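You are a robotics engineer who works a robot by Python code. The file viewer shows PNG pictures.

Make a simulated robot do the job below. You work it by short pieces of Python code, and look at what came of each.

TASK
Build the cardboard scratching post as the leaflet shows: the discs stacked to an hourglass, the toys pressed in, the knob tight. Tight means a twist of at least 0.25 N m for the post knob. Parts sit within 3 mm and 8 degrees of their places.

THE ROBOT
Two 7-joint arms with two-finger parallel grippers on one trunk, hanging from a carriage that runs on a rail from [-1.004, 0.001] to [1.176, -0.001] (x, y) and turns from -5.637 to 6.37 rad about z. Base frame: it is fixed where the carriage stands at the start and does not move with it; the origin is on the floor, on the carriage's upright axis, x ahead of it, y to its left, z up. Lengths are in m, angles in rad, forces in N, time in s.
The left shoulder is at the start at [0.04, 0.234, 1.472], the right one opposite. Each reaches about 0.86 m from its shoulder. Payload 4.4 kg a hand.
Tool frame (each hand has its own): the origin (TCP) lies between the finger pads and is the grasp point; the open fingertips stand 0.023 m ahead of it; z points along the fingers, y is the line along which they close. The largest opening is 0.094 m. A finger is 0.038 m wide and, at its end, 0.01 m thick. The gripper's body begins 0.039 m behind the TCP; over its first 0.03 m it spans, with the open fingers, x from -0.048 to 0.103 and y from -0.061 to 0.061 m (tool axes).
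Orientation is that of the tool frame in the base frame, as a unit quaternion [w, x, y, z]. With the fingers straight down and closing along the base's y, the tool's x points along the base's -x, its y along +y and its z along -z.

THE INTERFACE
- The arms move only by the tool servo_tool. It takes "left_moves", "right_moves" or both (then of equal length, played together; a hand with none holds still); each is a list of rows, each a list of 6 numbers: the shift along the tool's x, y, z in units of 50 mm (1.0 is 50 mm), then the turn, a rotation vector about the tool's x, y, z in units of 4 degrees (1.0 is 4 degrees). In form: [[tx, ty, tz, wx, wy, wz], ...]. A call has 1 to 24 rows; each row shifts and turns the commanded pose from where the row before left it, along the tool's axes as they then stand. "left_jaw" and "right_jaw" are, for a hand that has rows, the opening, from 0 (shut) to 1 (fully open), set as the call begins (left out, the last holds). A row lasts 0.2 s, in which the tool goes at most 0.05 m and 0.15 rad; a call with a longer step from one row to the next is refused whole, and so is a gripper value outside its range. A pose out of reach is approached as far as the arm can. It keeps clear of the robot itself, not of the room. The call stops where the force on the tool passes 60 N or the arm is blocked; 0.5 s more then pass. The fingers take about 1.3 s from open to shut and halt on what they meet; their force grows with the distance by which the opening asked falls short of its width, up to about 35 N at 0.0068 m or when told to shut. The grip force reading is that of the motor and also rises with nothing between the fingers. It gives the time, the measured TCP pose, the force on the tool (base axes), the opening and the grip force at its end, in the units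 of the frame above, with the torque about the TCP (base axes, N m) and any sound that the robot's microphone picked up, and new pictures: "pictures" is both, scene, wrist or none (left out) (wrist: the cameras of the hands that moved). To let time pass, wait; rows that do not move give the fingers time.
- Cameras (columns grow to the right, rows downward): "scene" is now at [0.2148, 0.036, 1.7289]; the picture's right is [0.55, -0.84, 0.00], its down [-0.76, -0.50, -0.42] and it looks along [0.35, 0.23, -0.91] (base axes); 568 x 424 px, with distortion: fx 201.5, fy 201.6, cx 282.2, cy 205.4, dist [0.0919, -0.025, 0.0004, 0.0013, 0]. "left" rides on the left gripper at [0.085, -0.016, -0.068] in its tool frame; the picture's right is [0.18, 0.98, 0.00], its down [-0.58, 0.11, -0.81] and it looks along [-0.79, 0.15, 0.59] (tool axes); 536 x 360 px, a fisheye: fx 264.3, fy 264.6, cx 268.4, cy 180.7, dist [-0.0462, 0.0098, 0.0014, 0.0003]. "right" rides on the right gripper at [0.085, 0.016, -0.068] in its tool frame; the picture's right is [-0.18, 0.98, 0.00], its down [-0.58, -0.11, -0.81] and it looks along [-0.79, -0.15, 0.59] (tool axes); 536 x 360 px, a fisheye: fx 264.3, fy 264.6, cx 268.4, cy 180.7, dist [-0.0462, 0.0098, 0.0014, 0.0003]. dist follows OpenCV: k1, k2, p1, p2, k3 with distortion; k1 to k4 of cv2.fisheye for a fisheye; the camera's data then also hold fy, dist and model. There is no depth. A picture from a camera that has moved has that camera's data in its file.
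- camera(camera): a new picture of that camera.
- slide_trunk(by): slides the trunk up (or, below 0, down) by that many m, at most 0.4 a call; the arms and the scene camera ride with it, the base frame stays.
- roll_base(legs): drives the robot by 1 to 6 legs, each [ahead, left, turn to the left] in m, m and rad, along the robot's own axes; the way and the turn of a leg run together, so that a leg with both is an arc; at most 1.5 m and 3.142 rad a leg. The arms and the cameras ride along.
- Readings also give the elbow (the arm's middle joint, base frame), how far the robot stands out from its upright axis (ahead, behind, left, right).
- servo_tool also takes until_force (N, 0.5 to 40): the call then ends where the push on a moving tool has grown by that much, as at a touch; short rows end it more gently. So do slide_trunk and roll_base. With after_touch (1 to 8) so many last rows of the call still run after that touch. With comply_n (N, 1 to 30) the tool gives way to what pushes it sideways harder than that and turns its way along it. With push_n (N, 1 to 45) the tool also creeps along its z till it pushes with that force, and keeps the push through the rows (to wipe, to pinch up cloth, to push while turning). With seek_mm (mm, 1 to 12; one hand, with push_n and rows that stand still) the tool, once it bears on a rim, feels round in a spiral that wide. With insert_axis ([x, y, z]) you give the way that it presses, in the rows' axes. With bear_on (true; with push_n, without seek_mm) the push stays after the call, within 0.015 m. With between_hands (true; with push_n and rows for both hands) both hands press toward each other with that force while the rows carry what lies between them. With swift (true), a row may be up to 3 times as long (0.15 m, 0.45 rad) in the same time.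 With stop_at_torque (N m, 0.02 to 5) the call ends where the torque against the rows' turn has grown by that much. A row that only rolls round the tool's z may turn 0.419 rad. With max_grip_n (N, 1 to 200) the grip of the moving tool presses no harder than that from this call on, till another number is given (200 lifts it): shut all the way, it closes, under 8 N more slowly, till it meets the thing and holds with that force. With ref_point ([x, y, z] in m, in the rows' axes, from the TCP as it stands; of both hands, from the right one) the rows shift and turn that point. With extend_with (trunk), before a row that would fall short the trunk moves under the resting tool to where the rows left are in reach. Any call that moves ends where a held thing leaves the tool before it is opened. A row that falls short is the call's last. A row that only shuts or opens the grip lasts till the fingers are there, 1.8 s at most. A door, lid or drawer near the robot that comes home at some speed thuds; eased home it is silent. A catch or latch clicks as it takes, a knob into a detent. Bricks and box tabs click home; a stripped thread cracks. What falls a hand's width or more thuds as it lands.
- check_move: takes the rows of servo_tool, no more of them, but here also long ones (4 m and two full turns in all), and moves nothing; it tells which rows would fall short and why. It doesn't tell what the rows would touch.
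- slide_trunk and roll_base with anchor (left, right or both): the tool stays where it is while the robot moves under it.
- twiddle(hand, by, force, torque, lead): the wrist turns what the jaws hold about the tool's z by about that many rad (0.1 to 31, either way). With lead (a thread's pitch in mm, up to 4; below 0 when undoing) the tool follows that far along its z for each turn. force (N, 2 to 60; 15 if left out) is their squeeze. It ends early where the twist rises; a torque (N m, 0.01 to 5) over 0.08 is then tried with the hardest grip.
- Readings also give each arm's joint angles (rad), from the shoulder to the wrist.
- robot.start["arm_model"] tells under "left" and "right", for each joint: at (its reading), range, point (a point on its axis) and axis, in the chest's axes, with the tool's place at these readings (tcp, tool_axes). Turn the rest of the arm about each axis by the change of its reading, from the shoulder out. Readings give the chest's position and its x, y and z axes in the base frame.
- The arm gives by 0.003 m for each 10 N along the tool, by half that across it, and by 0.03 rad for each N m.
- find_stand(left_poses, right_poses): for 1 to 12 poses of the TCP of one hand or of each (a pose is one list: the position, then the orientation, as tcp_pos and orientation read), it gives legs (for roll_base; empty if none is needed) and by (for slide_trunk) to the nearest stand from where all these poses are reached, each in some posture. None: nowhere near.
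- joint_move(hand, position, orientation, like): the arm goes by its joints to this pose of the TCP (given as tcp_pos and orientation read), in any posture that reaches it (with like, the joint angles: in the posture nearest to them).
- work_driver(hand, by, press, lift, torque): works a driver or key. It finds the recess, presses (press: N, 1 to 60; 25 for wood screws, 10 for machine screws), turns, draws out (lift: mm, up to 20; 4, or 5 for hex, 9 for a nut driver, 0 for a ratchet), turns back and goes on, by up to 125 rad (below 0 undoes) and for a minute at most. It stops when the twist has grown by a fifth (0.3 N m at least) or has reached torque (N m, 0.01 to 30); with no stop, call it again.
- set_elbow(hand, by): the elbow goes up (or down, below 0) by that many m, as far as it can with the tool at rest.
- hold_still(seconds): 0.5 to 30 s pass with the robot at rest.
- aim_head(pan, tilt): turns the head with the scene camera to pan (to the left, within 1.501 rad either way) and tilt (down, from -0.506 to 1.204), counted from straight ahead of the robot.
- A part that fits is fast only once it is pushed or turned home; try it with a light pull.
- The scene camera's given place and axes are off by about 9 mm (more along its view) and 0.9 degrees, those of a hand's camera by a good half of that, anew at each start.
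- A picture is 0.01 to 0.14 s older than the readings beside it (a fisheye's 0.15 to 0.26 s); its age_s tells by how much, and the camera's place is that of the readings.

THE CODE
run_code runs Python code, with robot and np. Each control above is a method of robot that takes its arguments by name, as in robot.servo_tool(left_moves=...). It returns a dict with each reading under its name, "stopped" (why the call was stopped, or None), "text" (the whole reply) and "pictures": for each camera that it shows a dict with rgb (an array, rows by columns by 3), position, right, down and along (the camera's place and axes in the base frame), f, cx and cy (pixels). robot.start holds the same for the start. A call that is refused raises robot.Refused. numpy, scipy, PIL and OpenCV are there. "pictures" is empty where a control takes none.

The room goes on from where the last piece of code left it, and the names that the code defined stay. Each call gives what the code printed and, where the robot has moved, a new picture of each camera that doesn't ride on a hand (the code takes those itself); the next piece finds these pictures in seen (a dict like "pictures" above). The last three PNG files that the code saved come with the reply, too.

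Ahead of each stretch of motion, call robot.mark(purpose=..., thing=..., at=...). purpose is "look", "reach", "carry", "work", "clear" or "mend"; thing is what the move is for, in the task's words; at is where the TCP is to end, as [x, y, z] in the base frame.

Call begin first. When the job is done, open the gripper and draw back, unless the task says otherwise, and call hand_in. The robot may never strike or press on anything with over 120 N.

Request:
begin()

```text
The code runs in /workdir/runs/start0.
clock: 0.0
left_tcp_pos: [0.2673, 0.27, 1.0709]
left_orientation: [0.0, 0.0, 1.0, 0.0]
left_wrist_force: [0.2, -0.3, -0.2]
left_moment: [0.0, 0.02, 0.05]
left_gripper_width: 0.0942
left_gripper_force: 0.1
left_joint angles: [-0.255, 0.522, -0.197, 2.347, 0.468, -1.923, 0.525]
left_elbow: [-0.0129, 0.4145, 1.1485]
right_tcp_pos: [0.5873, -0.0697, 1.0726]
right_orientation: [0.0, 0.0, 1.0, 0.0]
right_wrist_force: [0.1, 0.0, 0.3]
right_moment: [0.02, 0.01, 0.01]
right_gripper_width: 0.0938
right_gripper_force: 0.0
right_joint angles: [0.819, 0.155, -0.895, 1.176, 0.691, -1.656, 0.714]
right_elbow: [0.3268, -0.2674, 1.231]
trunk travel left (down, up): [-0.609, 0.161]
robot x, y, heading: [0.0004, -0.0013, 0.002]
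stands out: [0.64, 0.094, 0.491, 0.352]
chest position: [0.0014, 0.0001, 1.4712]
chest axes: [[1.0, 0.0, 0.0], [0.0, 1.0, 0.0], [0.0, 0.0, 1.0]]
head pan, tilt: [0.581, 1.141]
at 0 s; pictures: scene
```

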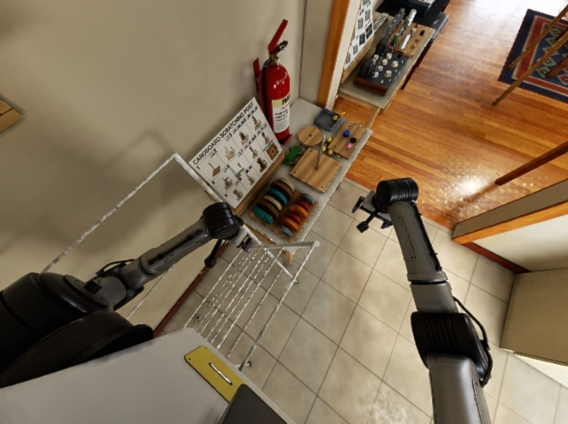

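```python
import numpy as np, cv2, json
from PIL import Image
print(robot.start.keys())
for k,v in robot.start.items():
    if k not in ('pictures','text'): print(k, v)
pics={}
for c in ['scene','left','right']:
    r=robot.camera(camera=c)
    p=r['pictures'][c]; pics[c]=p
    print(c,{k:v for k,v in p.items() if k!='rgb'})
def save(p,name,crop=None,s=1):
    im=p['rgb'] if isinstance(p,dict) else p
    if crop: im=im[crop[1]:crop[3],crop[0]:crop[2]]
    if s!=1: im=cv2.resize(im,None,fx=s,fy=s,interpolation=cv2.INTER_CUBIC)
    Image.fromarray(im).save(name)
save(pics['scene'],'a.png',(170,70,390,270),5)
save(pics['left'],'l.png',None,2)
save(pics['right'],'r.png',None,2)
```

```text
dict_keys(['stopped', 'text', 'clock', 'left_tcp_pos', 'left_orientation', 'left_wrist_force', 'left_moment', 'left_gripper_width', 'left_gripper_force', 'left_joint angles', 'left_elbow', 'right_tcp_pos', 'right_orientation', 'right_wrist_force', 'right_moment', 'right_gripper_width', 'right_gripper_force', 'right_joint angles', 'right_elbow', 'trunk travel left (down, up)', 'robot x, y, heading', 'stands out', 'chest position', 'chest axes', 'head pan, tilt', 'pictures', 'arm_model'])
stopped None
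clock 0.0
left_tcp_pos [0.2673, 0.27, 1.0709]
left_orientation [0.0, 0.0, 1.0, 0.0]
left_wrist_force [0.2, -0.3, -0.2]
left_moment [0.0, 0.02, 0.05]
left_gripper_width 0.0942
left_gripper_force 0.1
left_joint angles [-0.255, 0.522, -0.197, 2.347, 0.468, -1.923, 0.525]
left_elbow [-0.0129, 0.4145, 1.1485]
right_tcp_pos [0.5873, -0.0697, 1.0726]
right_orientation [0.0, 0.0, 1.0, 0.0]
right_wrist_force [0.1, 0.0, 0.3]
right_moment [0.02, 0.01, 0.01]
right_gripper_width 0.0938
right_gripper_force 0.0
right_joint angles [0.819, 0.155, -0.895, 1.176, 0.691, -1.656, 0.714]
right_elbow [0.3268, -0.2674, 1.231]
trunk travel left (down, up) [-0.609, 0.161]
robot x, y, heading [0.0004, -0.0013, 0.002]
stands out [0.64, 0.094, 0.491, 0.352]
chest position [0.0014, 0.0001, 1.4712]
chest axes [[1.0, 0.0, 0.0], [0.0, 1.0, 0.0], [0.0, 0.0, 1.0]]
head pan, tilt [0.581, 1.141]
arm_model {'left': {'at': [-0.25482, 0.52185, -0.19687, 2.34747, 0.46845, -1.92248, 0.52482], 'range': [[-1.15192, 2.96706], [-0.40143, 2.56563], [-2.56563, 2.56563], [0.03491, 2.51327], [-2.86234, 2.86234], [-2.00713, 2.00713], [-3.00197, 3.00197]], 'point': [[0.04, 0.1614, 0.0], [0.04, 0.2343, 0.0], [0.0155, 0.2904, -0.0942], [-0.0129, 0.4157, -0.3248], [0.0871, 0.3741, -0.3151], [0.2669, 0.27, -0.2389], [0.2669, 0.27, -0.2939]], 'axis': [[0.0, -1.0, 0.0], [0.9677, 0.0, -0.252], [0.2185, -0.4985, 0.8389], [-0.3125, -0.8502, -0.4238], [-0.8125, 0.4703, -0.3445], [-0.501, -0.8654, 0.0], [0.0001, 0.0, 1.0]], 'slides': [False, False, False, False, False, False, False], 'tcp': [0.2669, 0.27, -0.4009], 'tool_axes': [[-1.0, 0.0, 0.0001], [0.0, 1.0, 0.0], [-0.0001, 0.0, -1.0]]}, 'right': {'at': [0.81804, 0.15586, -0.89553, 1.17618, 0.69185, -1.65579, 0.71332], 'range': [[-1.15192, 2.96706], [-0.40143, 2.56563], [-2.56563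, 2.56563], [0.03491, 2.51327], [-2.86234, 2.86234], [-2.00713, 2.00713], [-3.00197, 3.00197]], 'point': [[0.04, -0.1614, 0.0], [0.04, -0.2344, 0.0], [0.121, -0.2518, -0.0759], [0.3261, -0.2684, -0.2412], [0.4192, -0.2142, -0.2563], [0.586, -0.0699, -0.2375], [0.586, -0.0699, -0.2925]], 'axis': [[0.0, -1.0, 0.0], [-0.6836, 0.0, -0.7298], [0.721, -0.1553, -0.6753], [0.4627, -0.6175, 0.636], [0.7534, 0.6521, 0.085], [0.6544, -0.7561, 0.0005], [0.0004, -0.0003, -1.0]], 'slides': [False, False, False, False, False, False, False], 'tcp': [0.586, -0.0699, -0.3995], 'tool_axes': [[-1.0, -0.0001, -0.0004], [-0.0001, 1.0, -0.0003], [0.0004, -0.0003, -1.0]]}}
scene {'position': array([0.2148, 0.036 , 1.7289]), 'right': array([ 0.5492, -0.8357,  0.    ]), 'down': array([-0.7596, -0.4992, -0.4169]), 'along': array([ 0.3484,  0.229 , -0.9089]), 'f': 201.5, 'cx': 282.2, 'cy': 205.4, 'fy': 201.6, 'dist': array([ 0.0919, -0.025 ,  0.0004,  0.0013,  0.    ]), 'model': 'radial', 'age_s': 0.03}
left {'position': array([0.181 , 0.2537, 1.1388]), 'right': array([-1.840e-01,  9.829e-01, -1.000e-04]), 'down': array([0.5809, 0.1088, 0.8068]), 'along': array([ 0.793 ,  0.1484, -0.591 ]), 'f': 264.3, 'cx': 268.4, 'cy': 180.7, 'fy': 264.6, 'dist': array([-0.0462,  0.0098,  0.0014,  0.0003]), 'model': 'fisheye', 'age_s': 0.184}
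right {'position': array([ 0.4991, -0.0543,  1.1402]), 'right': array([0.1822, 0.9832, 0.002 ]), 'down': array([ 0.5809, -0.1093,  0.8067]), 'along': array([ 0.7934, -0.1459, -0.591 ]), 'f': 264.3, 'cx': 268.4, 'cy': 180.7, 'fy': 264.6, 'dist': array([-0.0462,  0.0098,  0.0014,  0.0003]), 'model': 'fisheye', 'age_s': 0.248}
at 0 s; pictures: a.png, l.png, r.png
```

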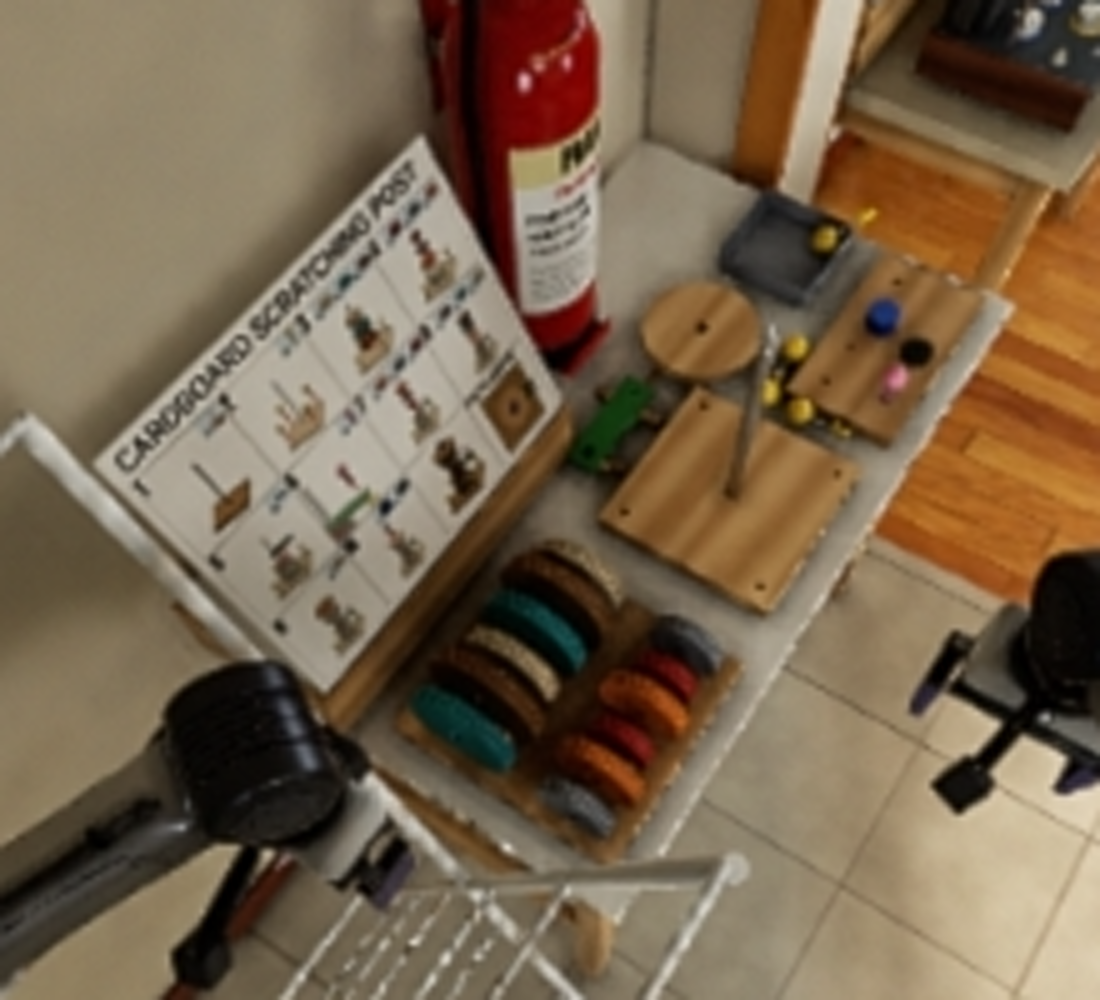

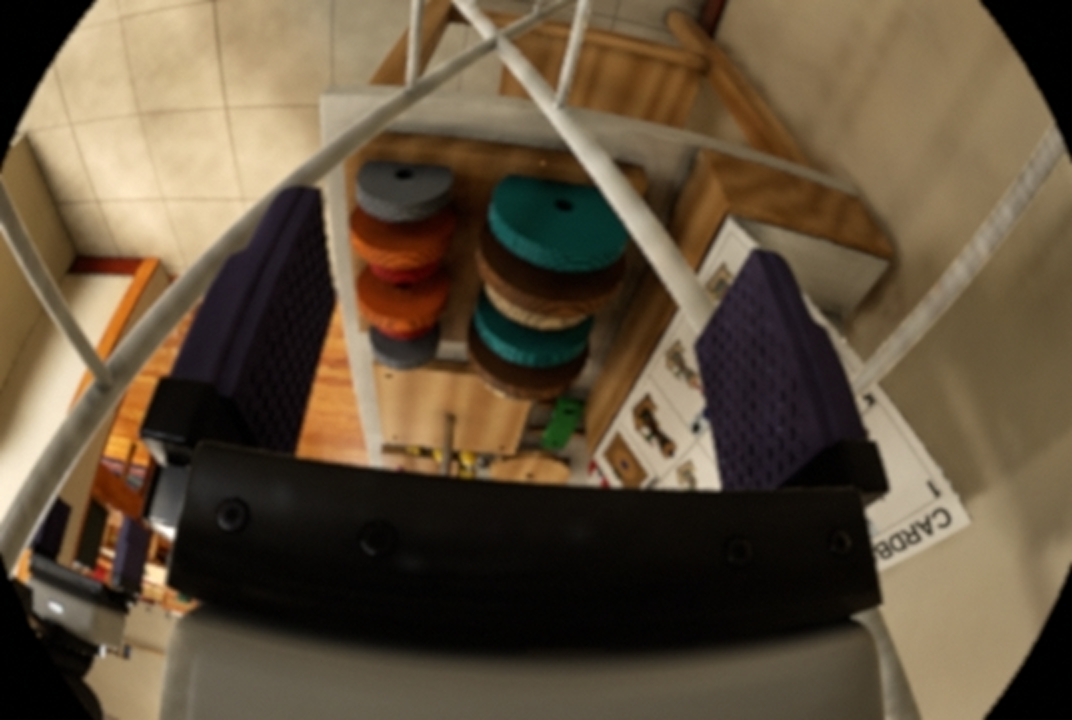

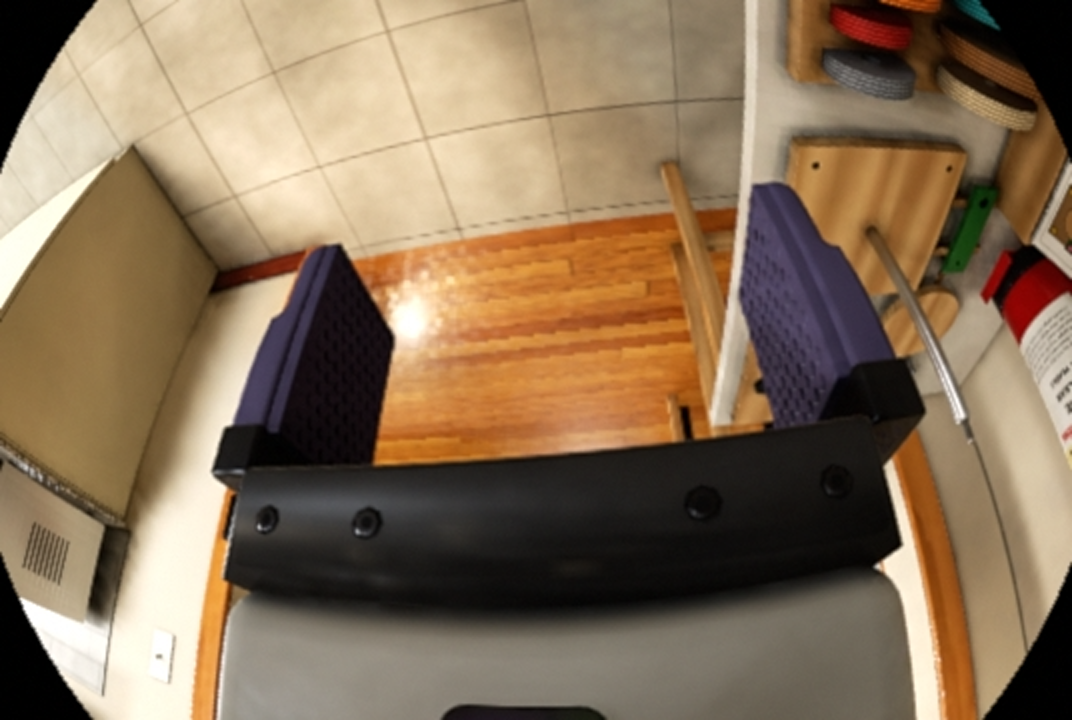

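```python
from scipy.spatial.transform import Rotation as Rot
from scipy.optimize import least_squares
def Kof(p): return np.array([[p['f'],0,p['cx']],[0,p.get('fy',p['f']),p['cy']],[0,0,1.]])
def Rof(p): return np.array([p['right'],p['down'],p['along']]).T
def ray(p,uv):
    uv=np.array(uv,float).reshape(-1,1,2)
    if p['model']=='fisheye':
        x=(uv[:,0,0]-p['cx'])/p['f']; y=(uv[:,0,1]-p['cy'])/p['fy']
        td=np.hypot(x,y); t=td.copy(); k=p['dist']
        for i in range(20):
            t=t-(t*(1+k[0]*t**2+k[1]*t**4+k[2]*t**6+k[3]*t**8)-td)/(1+3*k[0]*t**2+5*k[1]*t**4+7*k[2]*t**6+9*k[3]*t**8)
        s=np.sin(t)/np.maximum(td,1e-9)
        d=np.stack([x*s,y*s,np.cos(t)],1)
    else:
        n=cv2.undistortPointsIter(uv,Kof(p),np.array(p['dist']),None,None,(3,100,1e-9)).reshape(-1,2)
        d=np.c_[n,np.ones(len(n))]; d/=np.linalg.norm(d,axis=1)[:,None]
    d=d@Rof(p).T
    return d[0] if len(d)==1 else d
def proj(p,X):
    X=np.array(X,float); sh=X.shape; c=(X.reshape(-1,3)-p['position'])@Rof(p)
    k=p['dist']
    if p['model']=='fisheye':
        r=np.hypot(c[:,0],c[:,1]); t=np.arctan2(r,c[:,2])
        td=t*(1+k[0]*t**2+k[1]*t**4+k[2]*t**6+k[3]*t**8)
        x=c[:,0]/np.maximum(r,1e-12)*td; y=c[:,1]/np.maximum(r,1e-12)*td
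    else:
        a=c[:,0]/c[:,2]; b=c[:,1]/c[:,2]; r2=a*a+b*b
        g=1+k[0]*r2+k[1]*r2**2+k[4]*r2**3
        x=a*g+2*k[2]*a*b+k[3]*(r2+2*a*a); y=b*g+k[2]*(r2+2*b*b)+2*k[3]*a*b
    return np.stack([x*p['f']+p['cx'],y*p['fy']+p['cy']],1).reshape(sh[:-1]+(2,))
def onz(p,uv,z):
    d=ray(p,uv); 
    if d.ndim==1: return p['position']+d*(z-p['position'][2])/d[2]
    return p['position']+d*((z-p['position'][2])/d[:,2])[:,None]
def tri(obs):
    A=np.zeros((3,3)); b=np.zeros(3)
    for p,uv in obs:
        d=ray(p,uv); M=np.eye(3)-np.outer(d,d); A+=M; b+=M@p['position']
    X=np.linalg.solve(A,b)
    return X,[np.round(proj(p,X)-uv,1) for p,uv in obs]
np.set_printoptions(precision=4,suppress=True,linewidth=160)
S=pics['scene'];L=pics['left'];R=pics['right']
sa=lambda x,y:(170+(x+.5)/5-.5,70+(y+.5)/5-.5)
h=lambda x,y:((x+.5)/2-.5,(y+.5)/2-.5)
print('rod base',tri([(S,sa(735,492)),(R,h(872,232))]))
print('rod top',tri([(S,sa(772,328)),(R,h(970,440))]))
print('hole a',tri([(S,sa(760,586)),(R,h(815,165))]))
print('hole b',tri([(S,sa(625,511)),(R,h(948,168))]))
print('leaf corner TL',tri([(S,sa(95,460)),(L,h(970,522))]))
print('leaf corner BL',tri([(S,sa(328,692)),(L,h(730,216))]))
print('table corner',tri([(S,sa(612,925)),(L,h(322,95))]))
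print('rack X',tri([(S,sa(478,895)),(L,h(498,40))]))
print('disc grey', tri([(S,sa(688,640)),(R,h(868,85))]))
```

```text
rod base (array([0.8765, 0.2497, 0.7525]), [array([-2.3,  2.3]), array([-1.7,  7.7])])
rod top (array([0.8861, 0.2592, 1.0022]), [array([-2.4,  1.4]), array([-3.7,  5.5])])
hole a (array([0.7889, 0.1641, 0.7456]), [array([-1.9,  2.4]), array([-0.4,  8.1])])
hole b (array([0.7876, 0.3388, 0.7497]), [array([-1.7,  2.6]), array([-0.3,  7.8])])
leaf corner TL (array([0.4153, 0.6175, 1.0716]), [array([-2.9,  0.5]), array([-6. ,  1.3])])
leaf corner BL (array([0.4419, 0.4905, 0.7412]), [array([-0.8, -0.3]), array([-2. , -0.4])])
table corner (array([0.4004, 0.0995, 0.7091]), [array([0.1, 1.7]), array([2.1, 3.5])])
rack X (array([0.3699, 0.2508, 0.5946]), [array([0.2, 1.1]), array([1.6, 2.2])])
disc grey (array([0.676 , 0.1879, 0.7808]), [array([-0.9,  1.9]), array([1.2, 6.4])])
at 0 s; pictures: none, as the robot has not moved
```

```python
save(S,'a.png',(0,0,568,424),2.5)
for n,uv,z in [('jamb R',(455,238),0),('wall R',(520,272),0),('cab',(497,350),0),('floor line',(345,180),0),('table far front',(372,131),0.72),('table far back',(299,98),0.72),('ext base',(280,138),0.72),('tray',(327,120),0.74),('board',(347,139),0.74),('round',(310,136),0.73),('green',(292,155),0.75)]:
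    print(n,onz(S,uv,z))
print('wing tip front',onz(S,(317,243),0.9),onz(S,(317,243),1.0))
print('wing back corner',tri([(S,(177,154)),(L,h(865,390))]))
print('wing',tri([(S,(317,243)),(L,h(-100,700))]))
print('leaf TR',onz(S,sa(420,138),1.07),'BR',onz(S,sa(565,400),0.745))
```

```text
jamb R [ 1.4209 -0.9008  0.    ]
wall R [ 1.409 -1.358  0.   ]
cab [ 0.7771 -1.3104 -0.    ]
floor line [1.4505 0.1039 0.    ]
table far front [1.3569 0.0974 0.72  ]
table far back [1.3646 0.6501 0.72  ]
ext base [0.9922 0.5641 0.72  ]
tray [1.2685 0.3781 0.74  ]
board [1.1953 0.198  0.74  ]
round [1.1024 0.4072 0.73  ]
green [0.9001 0.4162 0.75  ]
wing tip front [0.4685 0.0302 0.9   ] [0.4379 0.0309 1.    ]
wing back corner (array([0.5014, 0.7497, 0.9011]), [array([16.5,  5.1]), array([27.3,  7.5])])
wing (array([0.3575, 0.0245, 1.2273]), [array([0.7, 5.4]), array([12.2,  8.3])])
leaf TR [0.8545 0.6152 1.07  ] BR [0.9064 0.4878 0.745 ]
at 0 s; pictures: a.png
```

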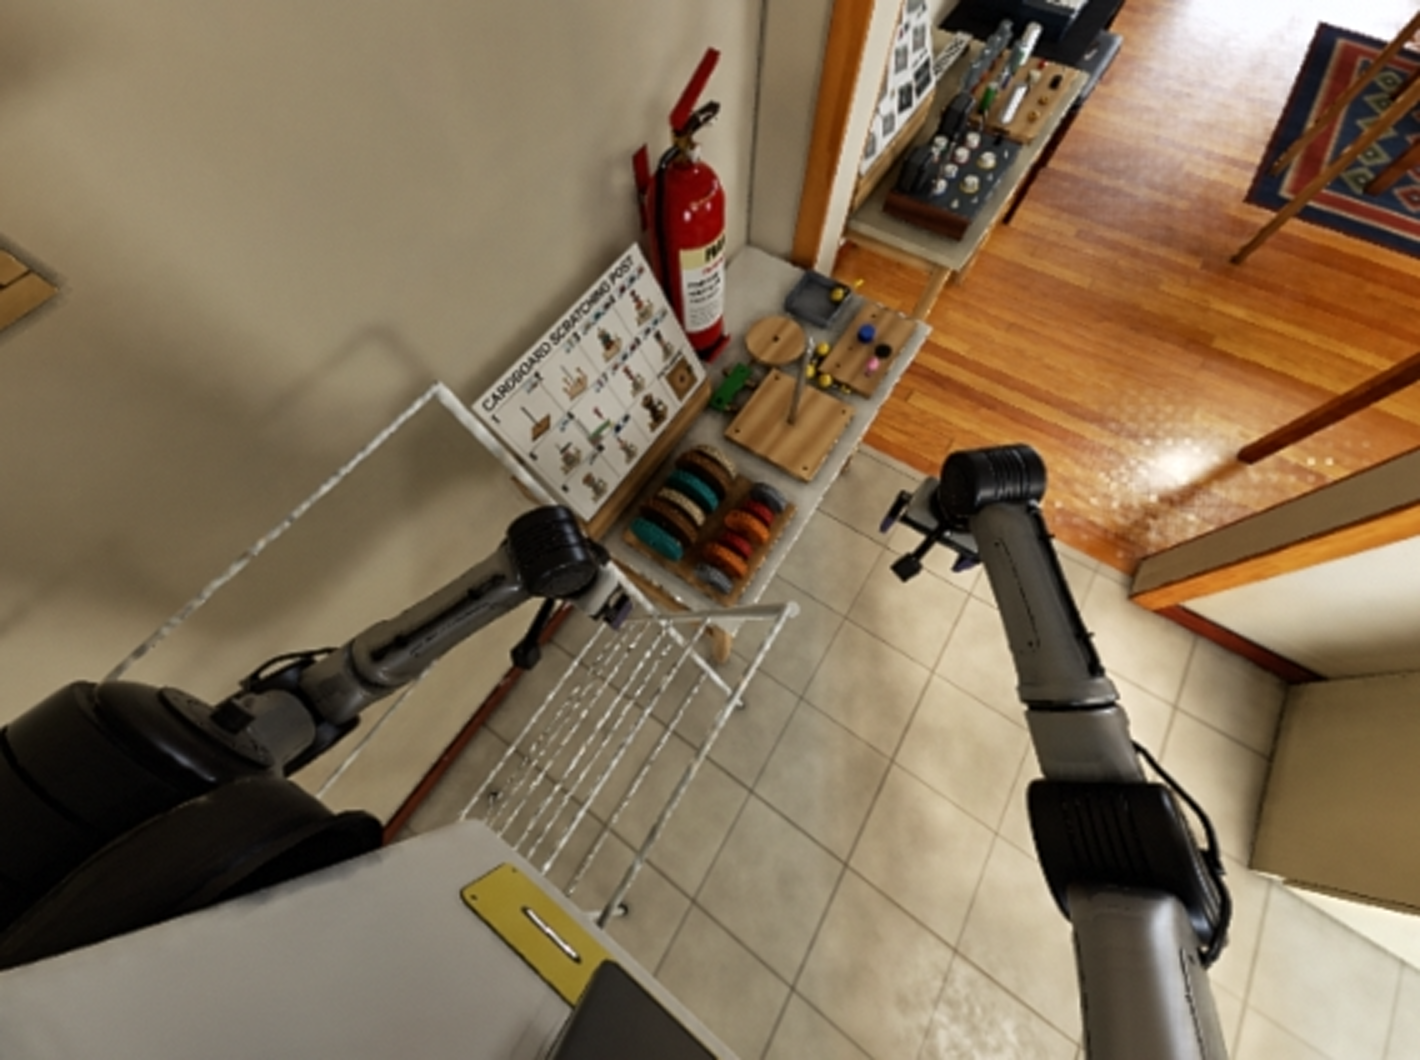

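```python
def plane(p,a,b):
    n=np.cross(ray(p,a),ray(p,b)); n/=np.linalg.norm(n); return n,n@p['position']
def line2(p1,p2):
    d=np.cross(p1[0],p2[0]); d/=np.linalg.norm(d); return d,p1,p2
def at(l,ax,v):
    d,p1,p2=l; e=np.eye(3)[ax]
    return np.linalg.solve(np.array([p1[0],p2[0],e]),[p1[1],p2[1],v])
s25=lambda x,y:((x+.5)/2.5-.5,(y+.5)/2.5-.5)
l=line2(plane(S,s25(438,385),s25(120,668)),plane(L,h(868,388),h(1055,142)))
print('back top rail',l[0],at(l,0,0.37),at(l,0,0))
l=line2(plane(S,s25(440,388),s25(730,690)),plane(L,h(460,3),h(700,315)))
print('back wing',l[0],[at(l,2,z) for z in (0.6,0.9,1.1,1.2)])
l=line2(plane(S,s25(790,608),s25(630,615)),plane(L,h(570,2),h(20,510)))
print('front wing',l[0],[at(l,2,z) for z in (0.6,0.9,1.1,1.2)])
l=line2(plane(S,s25(793,608),s25(610,915)),plane(L,h(100,380),h(3,185)))
print('front rail',l[0],at(l,0,0.37),at(l,0,0))
save(S,'a.png',(150,200,350,400),6)
im=cv2.convertScaleAbs(L['rgb'],alpha=1.3,beta=10); save(im,'l.png',None,2.5)
```

```text
back top rail [ 0.9916 -0.0827  0.0991] [0.37   1.2184 0.518 ] [0.     1.2493 0.481 ]
back wing [-0.028   0.3221  0.9463] [array([0.3781, 0.2567, 0.6   ]), array([0.3693, 0.3588, 0.9   ]), array([0.3633, 0.4269, 1.1   ]), array([0.3604, 0.4609, 1.2   ])]
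front wing [ 0.1913  0.1411 -0.9713] [array([0.5656, 0.0223, 0.6   ]), array([ 0.5065, -0.0213,  0.9   ]), array([ 0.4671, -0.0503,  1.1   ]), array([ 0.4475, -0.0649,  1.2   ])]
front rail [-0.9982  0.0153 -0.0584] [0.37   0.0325 1.0093] [0.     0.0381 0.9876]
at 0 s; pictures: a.png, l.png
```

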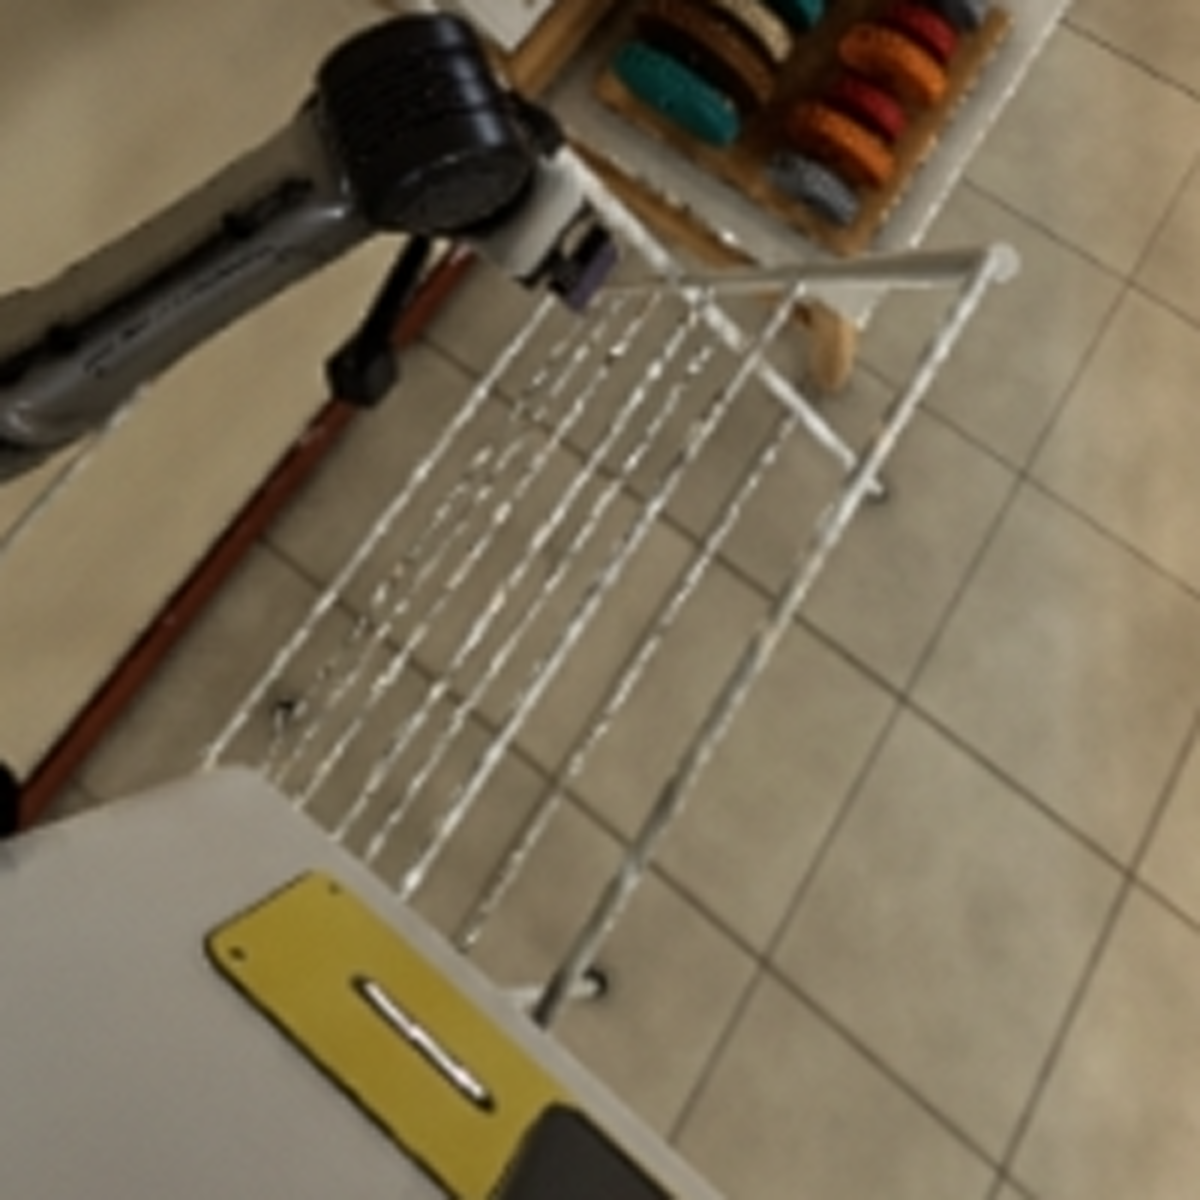

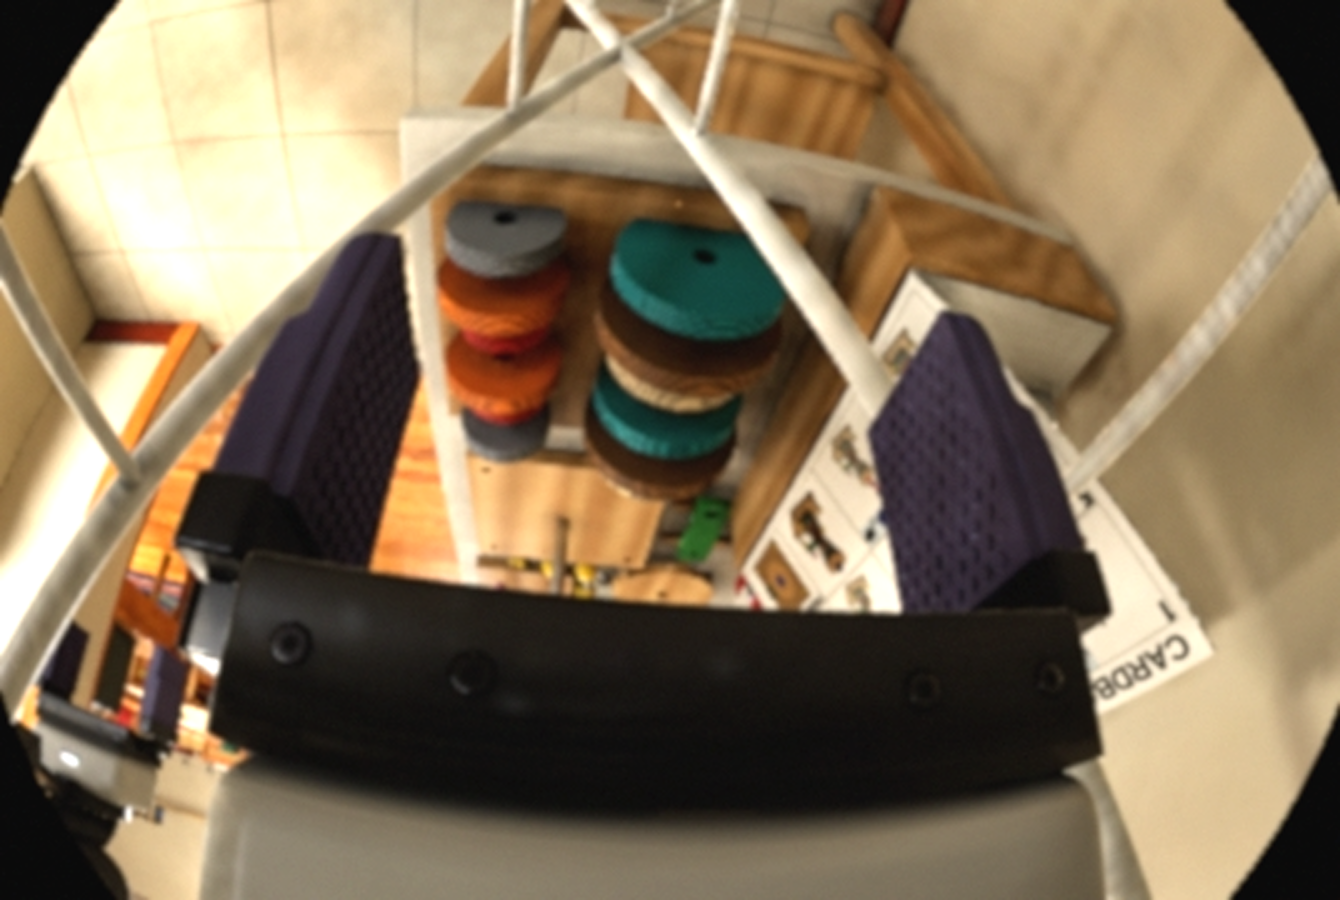

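```python
s6=lambda x,y:(150+(x+.5)/6-.5,200+(y+.5)/6-.5)
for n,uv in [('f1',s6(880,490)),('f2',s6(597,985)),('f3',s6(285,712)),('skirt',s6(100,740)),('skirt',s6(400,340))]:
    print(n,onz(S,uv,0.01))
def onax(p,uv,ax,v):
    d=ray(p,uv); return p['position']+d*(v-p['position'][ax])/d[ax]
for x in (0.33,0.35,0.37,0.39,0.41):
    print(x,'front tip',onax(S,s6(1003,262),0,x),'back tip',onax(S,s25(438,385),0,x),'X',onax(S,s6(690,287),0,x),onax(L,h(498,40),0,x))
    print('   L: front junction',onax(L,h(105,385),0,x),'fj2',onax(L,h(412,85),0,x),'S fj2',onax(S,s6(800,282),0,x),'bj',onax(L,h(560,103),0,x), 'bj2',onax(L,h(800,480),0,x))
for z in (1.0,1.1,1.2,1.3): print(z,onz(S,s25(120,668),z),onz(S,s25(438,385),z))
```

```text
f1 [0.3829 0.0138 0.01  ]
f2 [-0.2195  0.0164  0.01  ]
f3 [-0.2187  0.4916  0.01  ]
skirt [-0.3535  0.6555  0.01  ]
skirt [0.1844 0.6722 0.01  ]
0.33 front tip [0.33   0.0335 1.3503] back tip [0.33   0.3946 1.3627] X [0.33   0.1957 0.9269] [0.33   0.2481 0.6986]
   L: front junction [0.33   0.1175 1.0606] fj2 [0.33   0.1981 0.8145] S fj2 [0.33   0.1093 1.1441] bj [0.33   0.2968 0.814 ] bj2 [0.33   0.3834 1.0698]
0.35 front tip [0.35   0.0331 1.2846] back tip [0.35   0.4568 1.2991] X [0.35   0.2234 0.7877] [0.35   0.2473 0.6395]
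   L: front junction [0.35   0.0993 1.05  ] fj2 [0.35   0.1907 0.771 ] S fj2 [0.35   0.122  1.0426] bj [0.35   0.3026 0.7704] bj2 [0.35   0.4009 1.0605]
0.37 front tip [0.37   0.0327 1.2189] back tip [0.37   0.5191 1.2355] X [0.37   0.2512 0.6484] [0.37   0.2466 0.5804]
   L: front junction [0.37   0.081  1.0395] fj2 [0.37   0.1832 0.7275] S fj2 [0.37   0.1347 0.9411] bj [0.37   0.3084 0.7268] bj2 [0.37   0.4183 1.0512]
0.39 front tip [0.39   0.0322 1.1531] back tip [0.39   0.5813 1.1719] X [0.39   0.2789 0.5092] [0.39   0.2458 0.5213]
   L: front junction [0.39   0.0627 1.029 ] fj2 [0.39   0.1757 0.684 ] S fj2 [0.39   0.1474 0.8396] bj [0.39   0.3142 0.6832] bj2 [0.39   0.4357 1.0419]
0.41 front tip [0.41   0.0318 1.0874] back tip [0.41   0.6436 1.1083] X [0.41   0.3066 0.37  ] [0.41   0.2451 0.4622]
   L: front junction [0.41   0.0444 1.0185] fj2 [0.41   0.1683 0.6404] S fj2 [0.41   0.1602 0.738 ] bj [0.41   0.32   0.6396] bj2 [0.41   0.4531 1.0327]
1.0 [-0.114   0.7418  1.    ] [0.4441 0.7496 1.    ]
1.1 [-0.0689  0.645   1.1   ] [0.4126 0.6517 1.1   ]
1.2 [-0.0238  0.5481  1.2   ] [0.3812 0.5538 1.2   ]
1.3 [0.0213 0.4513 1.3   ] [0.3497 0.4559 1.3   ]
at 0 s; pictures: none, as the robot has not moved
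```

```python
AM=robot.start['arm_model']
def fk(hand,q,full=False):
    m=AM[hand]; Rm=np.eye(3); t=np.zeros(3); pts=[]; axs=[]
    for i in range(7):
        p=Rm@np.array(m['point'][i])+t; a=Rm@np.array(m['axis'][i]); a/=np.linalg.norm(a)
        pts.append(p); axs.append(a)
        Ri=Rot.from_rotvec(a*(q[i]-m['at'][i])).as_matrix()
        Rm=Ri@Rm; t=Ri@(t-p)+p
    P=Rm@np.array(m['tcp'])+t; O=Rm@np.array(m['tool_axes']).T
    return (P,O,np.array(pts),np.array(axs)) if full else (P,O)
def Rz(a): return Rot.from_rotvec([0,0,a]).as_matrix()
def ik(hand,P,O,q0,chest,head,w=0.002,qref=None):
    lo,hi=np.array(AM[hand]['range']).T
    Pc=Rz(-head)@(np.array(P)-chest); Oc=Rz(-head)@O
    qref=np.array(q0) if qref is None else np.array(qref)
    def f(q):
        p,o=fk(hand,q)
        return np.r_[p-Pc,0.3*Rot.from_matrix(o@Oc.T).as_rotvec(),w*(q-qref)]
    s=least_squares(f,np.clip(q0,lo+.031,hi-.031),bounds=(lo+.03,hi-.03))
    p,o,pts,_=fk(hand,s.x,True)
    return s.x,np.linalg.norm(s.fun[:6]),pts@Rz(head).T+chest
q0=np.array(AM['left']['at']); ch=np.array([0.0014,0,1.4712])
Rd=np.diag([-1.,1,-1])
q=q0.copy()
for j2 in (0.52,0.4,0.3,0.2,0.1,0.0):
    def f(q):
        p,o=fk('left',q); return np.r_[p-np.array(AM['left']['tcp']),Rot.from_matrix(o@Rd.T).as_rotvec(),q[1]-j2]
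    q=least_squares(f,q).x; print(q,fk('left',q,True)[2][3]+ch)
print(robot.check_move(right_moves=[[ (0.587-0.27)/.05,-0.2/.05,0,0,0,0]])['text'])
```

```text
[-0.2553  0.52   -0.1955  2.3475  0.4671 -1.9233  0.5228] [-0.0117  0.4151  1.1461]
[-0.2762  0.4    -0.1143  2.3475  0.3809 -1.9795  0.3889] [-0.0231  0.3769  1.1296]
[-0.2851  0.3    -0.0519  2.3476  0.3025 -2.0173  0.2723] [-0.0294  0.3435  1.1187]
[-0.2874  0.2     0.0078  2.3476  0.2186 -2.0463  0.1511] [-0.0326  0.309   1.1104]
[-0.2836  0.1     0.0664  2.3476  0.1302 -2.0658  0.026 ] [-0.0328  0.2738  1.105 ]
[-0.274   0.      0.1254  2.3476  0.0387 -2.0754 -0.102 ] [-0.03    0.2383  1.1023]
every row is in reach
at 0 s; pictures: scene
```

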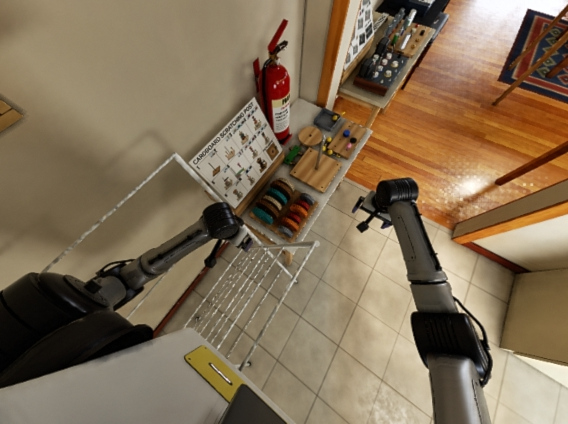

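```python
print('ext foot',tri([(S,sa(608,322)),(R,h(985,297))]),tri([(S,sa(562,372)),(R,h(1005,252))]))
print('ext label',tri([(S,sa(597,300)),(R,h(1022,345))]))
def toolR(z,x):
    z=np.array(z,float); z/=np.linalg.norm(z); x=np.array(x,float); x=x-z*(x@z); x/=np.linalg.norm(x)
    return np.c_[x,np.cross(z,x),z]
def quat(O):
    q=Rot.from_matrix(O).as_quat(); return [float(q[3]),float(q[0]),float(q[1]),float(q[2])]
def Rq(q): return Rot.from_quat([q[1],q[2],q[3],q[0]]).as_matrix()
a=np.radians(25); Ol=toolR([np.sin(a),0,-np.cos(a)],[-1,0,0]); Pl=[0.32,0.22,1.09]
qL,e,pts=ik('left',Pl,Ol,q0,ch,0,qref=[-0.3,0.15,0,2.35,0.1,-1.7,0.1]); print(qL,e,pts[3],pts[5])
for s in np.linspace(0,1,6):
    p,o,pp,_=fk('left',q0+(qL-q0)*s,True); print(p+ch,pp[3]+ch)
```

```text
ext foot (array([1.0025, 0.5039, 0.7598]), [array([-2.3,  2.4]), array([-1.9,  6.2])]) (array([0.9203, 0.5134, 0.7467]), [array([-1.7,  2. ]), array([-1.1,  5.4])])
ext label (array([0.9462, 0.4769, 0.8707]), [array([-0.8,  0.8]), array([-0.8,  2.1])])
[-0.3164  0.0886 -0.103   2.4004 -0.006  -1.6435  0.1353] 4.400761783227773e-06 [-0.0452  0.2643  1.1068] [0.2515 0.22   1.2368]
[0.2683 0.27   1.0703] [-0.0115  0.4157  1.1464]
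[0.2806 0.2543 1.0709] [-0.0191  0.3872  1.1333]
[0.2923 0.2414 1.0737] [-0.0264  0.3576  1.1228]
[0.303  0.2314 1.078 ] [-0.0333  0.3271  1.1148]
[0.3123 0.2243 1.0836] [-0.0396  0.2959  1.1095]
[0.32 0.22 1.09] [-0.0452  0.2643  1.1068]
at 0 s; pictures: none, as the robot has not moved
```

```python
ST=dict(robot.start); LOG=[]
def upd(r):
    for k,v in r.items():
        if k not in('pictures','text'): ST[k]=v
    return r
def pose(hd): return np.array(ST[hd+'_tcp_pos'],float),Rq(ST[hd+'_orientation'])
CMD={}
def rows_to(hd,wps,step=0.045,rstep=0.14,start=None,nmin=1):
    """wps: list of (P,O[,step]); straight pieces, returned as servo rows"""
    P,O=start if start is not None else pose(hd); rows=[]
    for w in wps:
        P1=np.array(w[0],float); O1=w[1]; st=w[2] if len(w)>2 else step
        rv=Rot.from_matrix(O.T@O1).as_rotvec()
        n=max(nmin,int(np.ceil(np.linalg.norm(P1-P)/st-1e-6)),int(np.ceil(np.linalg.norm(rv)/rstep-1e-6)))
        dP=(P1-P)/n
        for i in range(n):
            rows.append([float(v) for v in np.r_[O.T@dP/0.05,np.degrees(rv/n)/4]])
            O=O@Rot.from_rotvec(rv/n).as_matrix(); P=P+dP
    return rows
def brief(r,hands=('left','right')):
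    print('t',r.get('clock'),'stopped',r['stopped'])
    for hd in hands:
        if hd+'_tcp_pos' in r: print(hd,r[hd+'_tcp_pos'],r[hd+'_orientation'],'F',r[hd+'_wrist_force'],'M',r[hd+'_moment'],'w',r[hd+'_gripper_width'],r[hd+'_gripper_force'],'q',r[hd+'_joint angles'],'elb',r[hd+'_elbow'])
a=np.radians(12); Ol=toolR([np.sin(a),0,-np.cos(a)],[-1,0,0]); Pl=[0.28,0.225,1.085]
qL,e,pts=ik('left',Pl,Ol,q0,ch,0,qref=[-0.3,0.15,0,2.35,0.1,-1.7,0.1]); print(qL,e,pts[3],pts[5])
robot.mark(purpose='reach',thing='scratching post table (arms tucked in to pass the drying rack)',at=Pl)
r=upd(robot.joint_move(hand='left',position=Pl,orientation=quat(Ol),like=[float(v) for v in qL])); print(r['text'])
Pr=[0.30,-0.25,1.09]
robot.mark(purpose='reach',thing='scratching post table (arms tucked in to pass the drying rack)',at=Pr)
r=upd(robot.servo_tool(right_moves=rows_to('right',[(Pr,Rd)]))); print(r['text'])
```

```text
[-0.3247  0.0983 -0.0899  2.4281  0.0405 -1.8868  0.1401] 5.406998161818134e-06 [-0.048   0.2683  1.1078] [0.2463 0.225  1.2435]
clock: 1.6
left_tcp_pos: [0.2805, 0.2252, 1.0858]
left_orientation: [0.103, -0.001, 0.995, -0.001]
left_wrist_force: [0.3, 0.0, -0.5]
left_moment: [0.0, -0.05, 0.0]
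left_gripper_width: 0.0942
left_gripper_force: 0.1
left_joint angles: [-0.319, 0.103, -0.093, 2.423, 0.045, -1.888, 0.148]
left_elbow: [-0.0497, 0.2675, 1.1088]
right_tcp_pos: [0.5873, -0.0698, 1.0725]
right_orientation: [0.0, 0.0, 1.0, 0.0]
right_wrist_force: [0.2, 0.7, -0.7]
right_moment: [0.0, -0.01, -0.02]
right_gripper_width: 0.0938
right_gripper_force: 0.1
right_joint angles: [0.819, 0.155, -0.895, 1.176, 0.691, -1.655, 0.714]
right_elbow: [0.3268, -0.2674, 1.231]
trunk travel left (down, up): [-0.609, 0.161]
robot x, y, heading: [0.0004, -0.0013, 0.002]
stands out: [0.64, 0.121, 0.326, 0.352]
chest position: [0.0013, 0.0001, 1.4714]
chest axes: [[1.0, 0.0, -0.0001], [0.0, 1.0, 0.0], [0.0001, 0.0, 1.0]]
head pan, tilt: [0.581, 1.141]
clock: 3.6
left_tcp_pos: [0.2809, 0.2255, 1.086]
left_orientation: [0.103, -0.002, 0.995, -0.001]
left_wrist_force: [0.1, 0.1, 0.5]
left_moment: [-0.04, 0.02, 0.06]
left_gripper_width: 0.0942
left_gripper_force: 0.1
left_joint angles: [-0.319, 0.105, -0.093, 2.423, 0.047, -1.887, 0.15]
left_elbow: [-0.049, 0.2687, 1.1096]
right_tcp_pos: [0.3003, -0.2489, 1.0904]
right_orientation: [0.002, 0.0, 1.0, 0.001]
right_wrist_force: [0.5, 0.4, 0.2]
right_moment: [-0.03, 0.01, 0.01]
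right_gripper_width: 0.0938
right_gripper_force: 0.1
right_joint angles: [0.173, 0.888, -0.724, 2.32, 0.766, -1.714, 1.004]
right_elbow: [0.1056, -0.51, 1.227]
right joints allow a turn about the tool's z of: [2.269, -4.363]
trunk travel left (down, up): [-0.609, 0.161]
robot x, y, heading: [0.0004, -0.0013, 0.002]
stands out: [0.353, 0.121, 0.326, 0.592]
chest position: [0.0015, 0.0003, 1.4717]
chest axes: [[1.0, 0.0001, 0.0002], [-0.0001, 1.0, 0.0003], [-0.0002, -0.0003, 1.0]]
head pan, tilt: [0.581, 1.141]
at 4 s; pictures: scene
```

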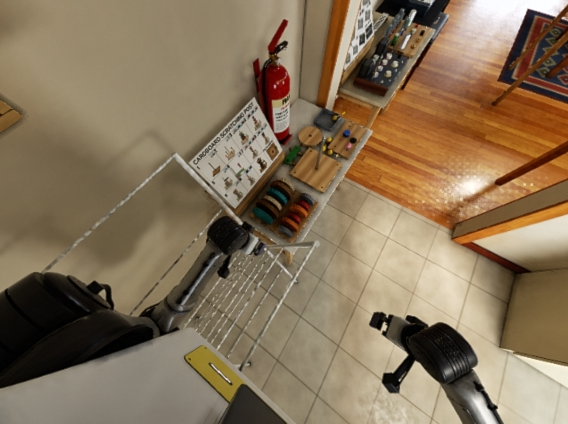

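```python
ALL=[]
def snap(c,n=4,tag=''):
    ps=[robot.camera(camera=c)['pictures'][c] for i in range(n)]
    p=dict(ps[-1]); p['rgb']=np.mean([q['rgb'].astype(float) for q in ps],0).round().astype(np.uint8)
    p['cam']=c; p['tag']=tag
    if c!='scene': p['tcp'],p['O']=pose(c)
    p['id']=len(ALL); ALL.append(p); return p
for c in pics: pics[c]['cam']=c
S0=snap('scene'); L1=snap('left')
a=robot.camera(camera='left')['pictures']['left']['rgb'].astype(float); b=robot.camera(camera='left')['pictures']['left']['rgb'].astype(float); print('frame noise',np.std(a-b))
robot.mark(purpose='reach',thing='scratching post table',at=[0.83,0.225,1.085])
r=upd(robot.roll_base(legs=[[0.55,0,0]])); print(r['text'])
S2=snap('scene'); L2=snap('left')
save(S2,'a.png',(120,80,400,320),4); save(L2,'l.png',None,2.5); save(L1,'l1.png',None,2)
```

```text
frame noise 3.0868742709291634
clock: 7.0
left_tcp_pos: [0.8158, 0.2318, 1.0853]
left_orientation: [0.103, -0.014, 0.995, 0.001]
left_wrist_force: [0.3, -0.2, 0.9]
left_moment: [0.03, -0.01, -0.06]
left_gripper_width: 0.0942
left_gripper_force: 0.1
left_joint angles: [-0.319, 0.105, -0.093, 2.423, 0.047, -1.888, 0.15]
left_elbow: [0.4889, 0.2669, 1.1054]
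right_tcp_pos: [0.8511, -0.2406, 1.0919]
right_orientation: [-0.001, -0.013, 1.0, 0.0]
right_wrist_force: [-0.3, -0.2, -0.2]
right_moment: [0.02, 0.0, 0.0]
right_gripper_width: 0.0938
right_gripper_force: 0.1
right_joint angles: [0.176, 0.887, -0.726, 2.318, 0.768, -1.719, 1.004]
right_elbow: [0.6622, -0.5108, 1.2274]
trunk travel left (down, up): [-0.609, 0.161]
robot x, y, heading: [0.5418, -0.0001, 0.026]
stands out: [0.354, 0.121, 0.326, 0.591]
chest position: [0.5428, -0.0003, 1.4728]
chest axes: [[0.9996, 0.0265, 0.0], [-0.0265, 0.9996, 0.0002], [0.0, -0.0002, 1.0]]
head pan, tilt: [0.581, 1.141]
at 7 s; pictures: scene, a.png, l.png, l1.png
```

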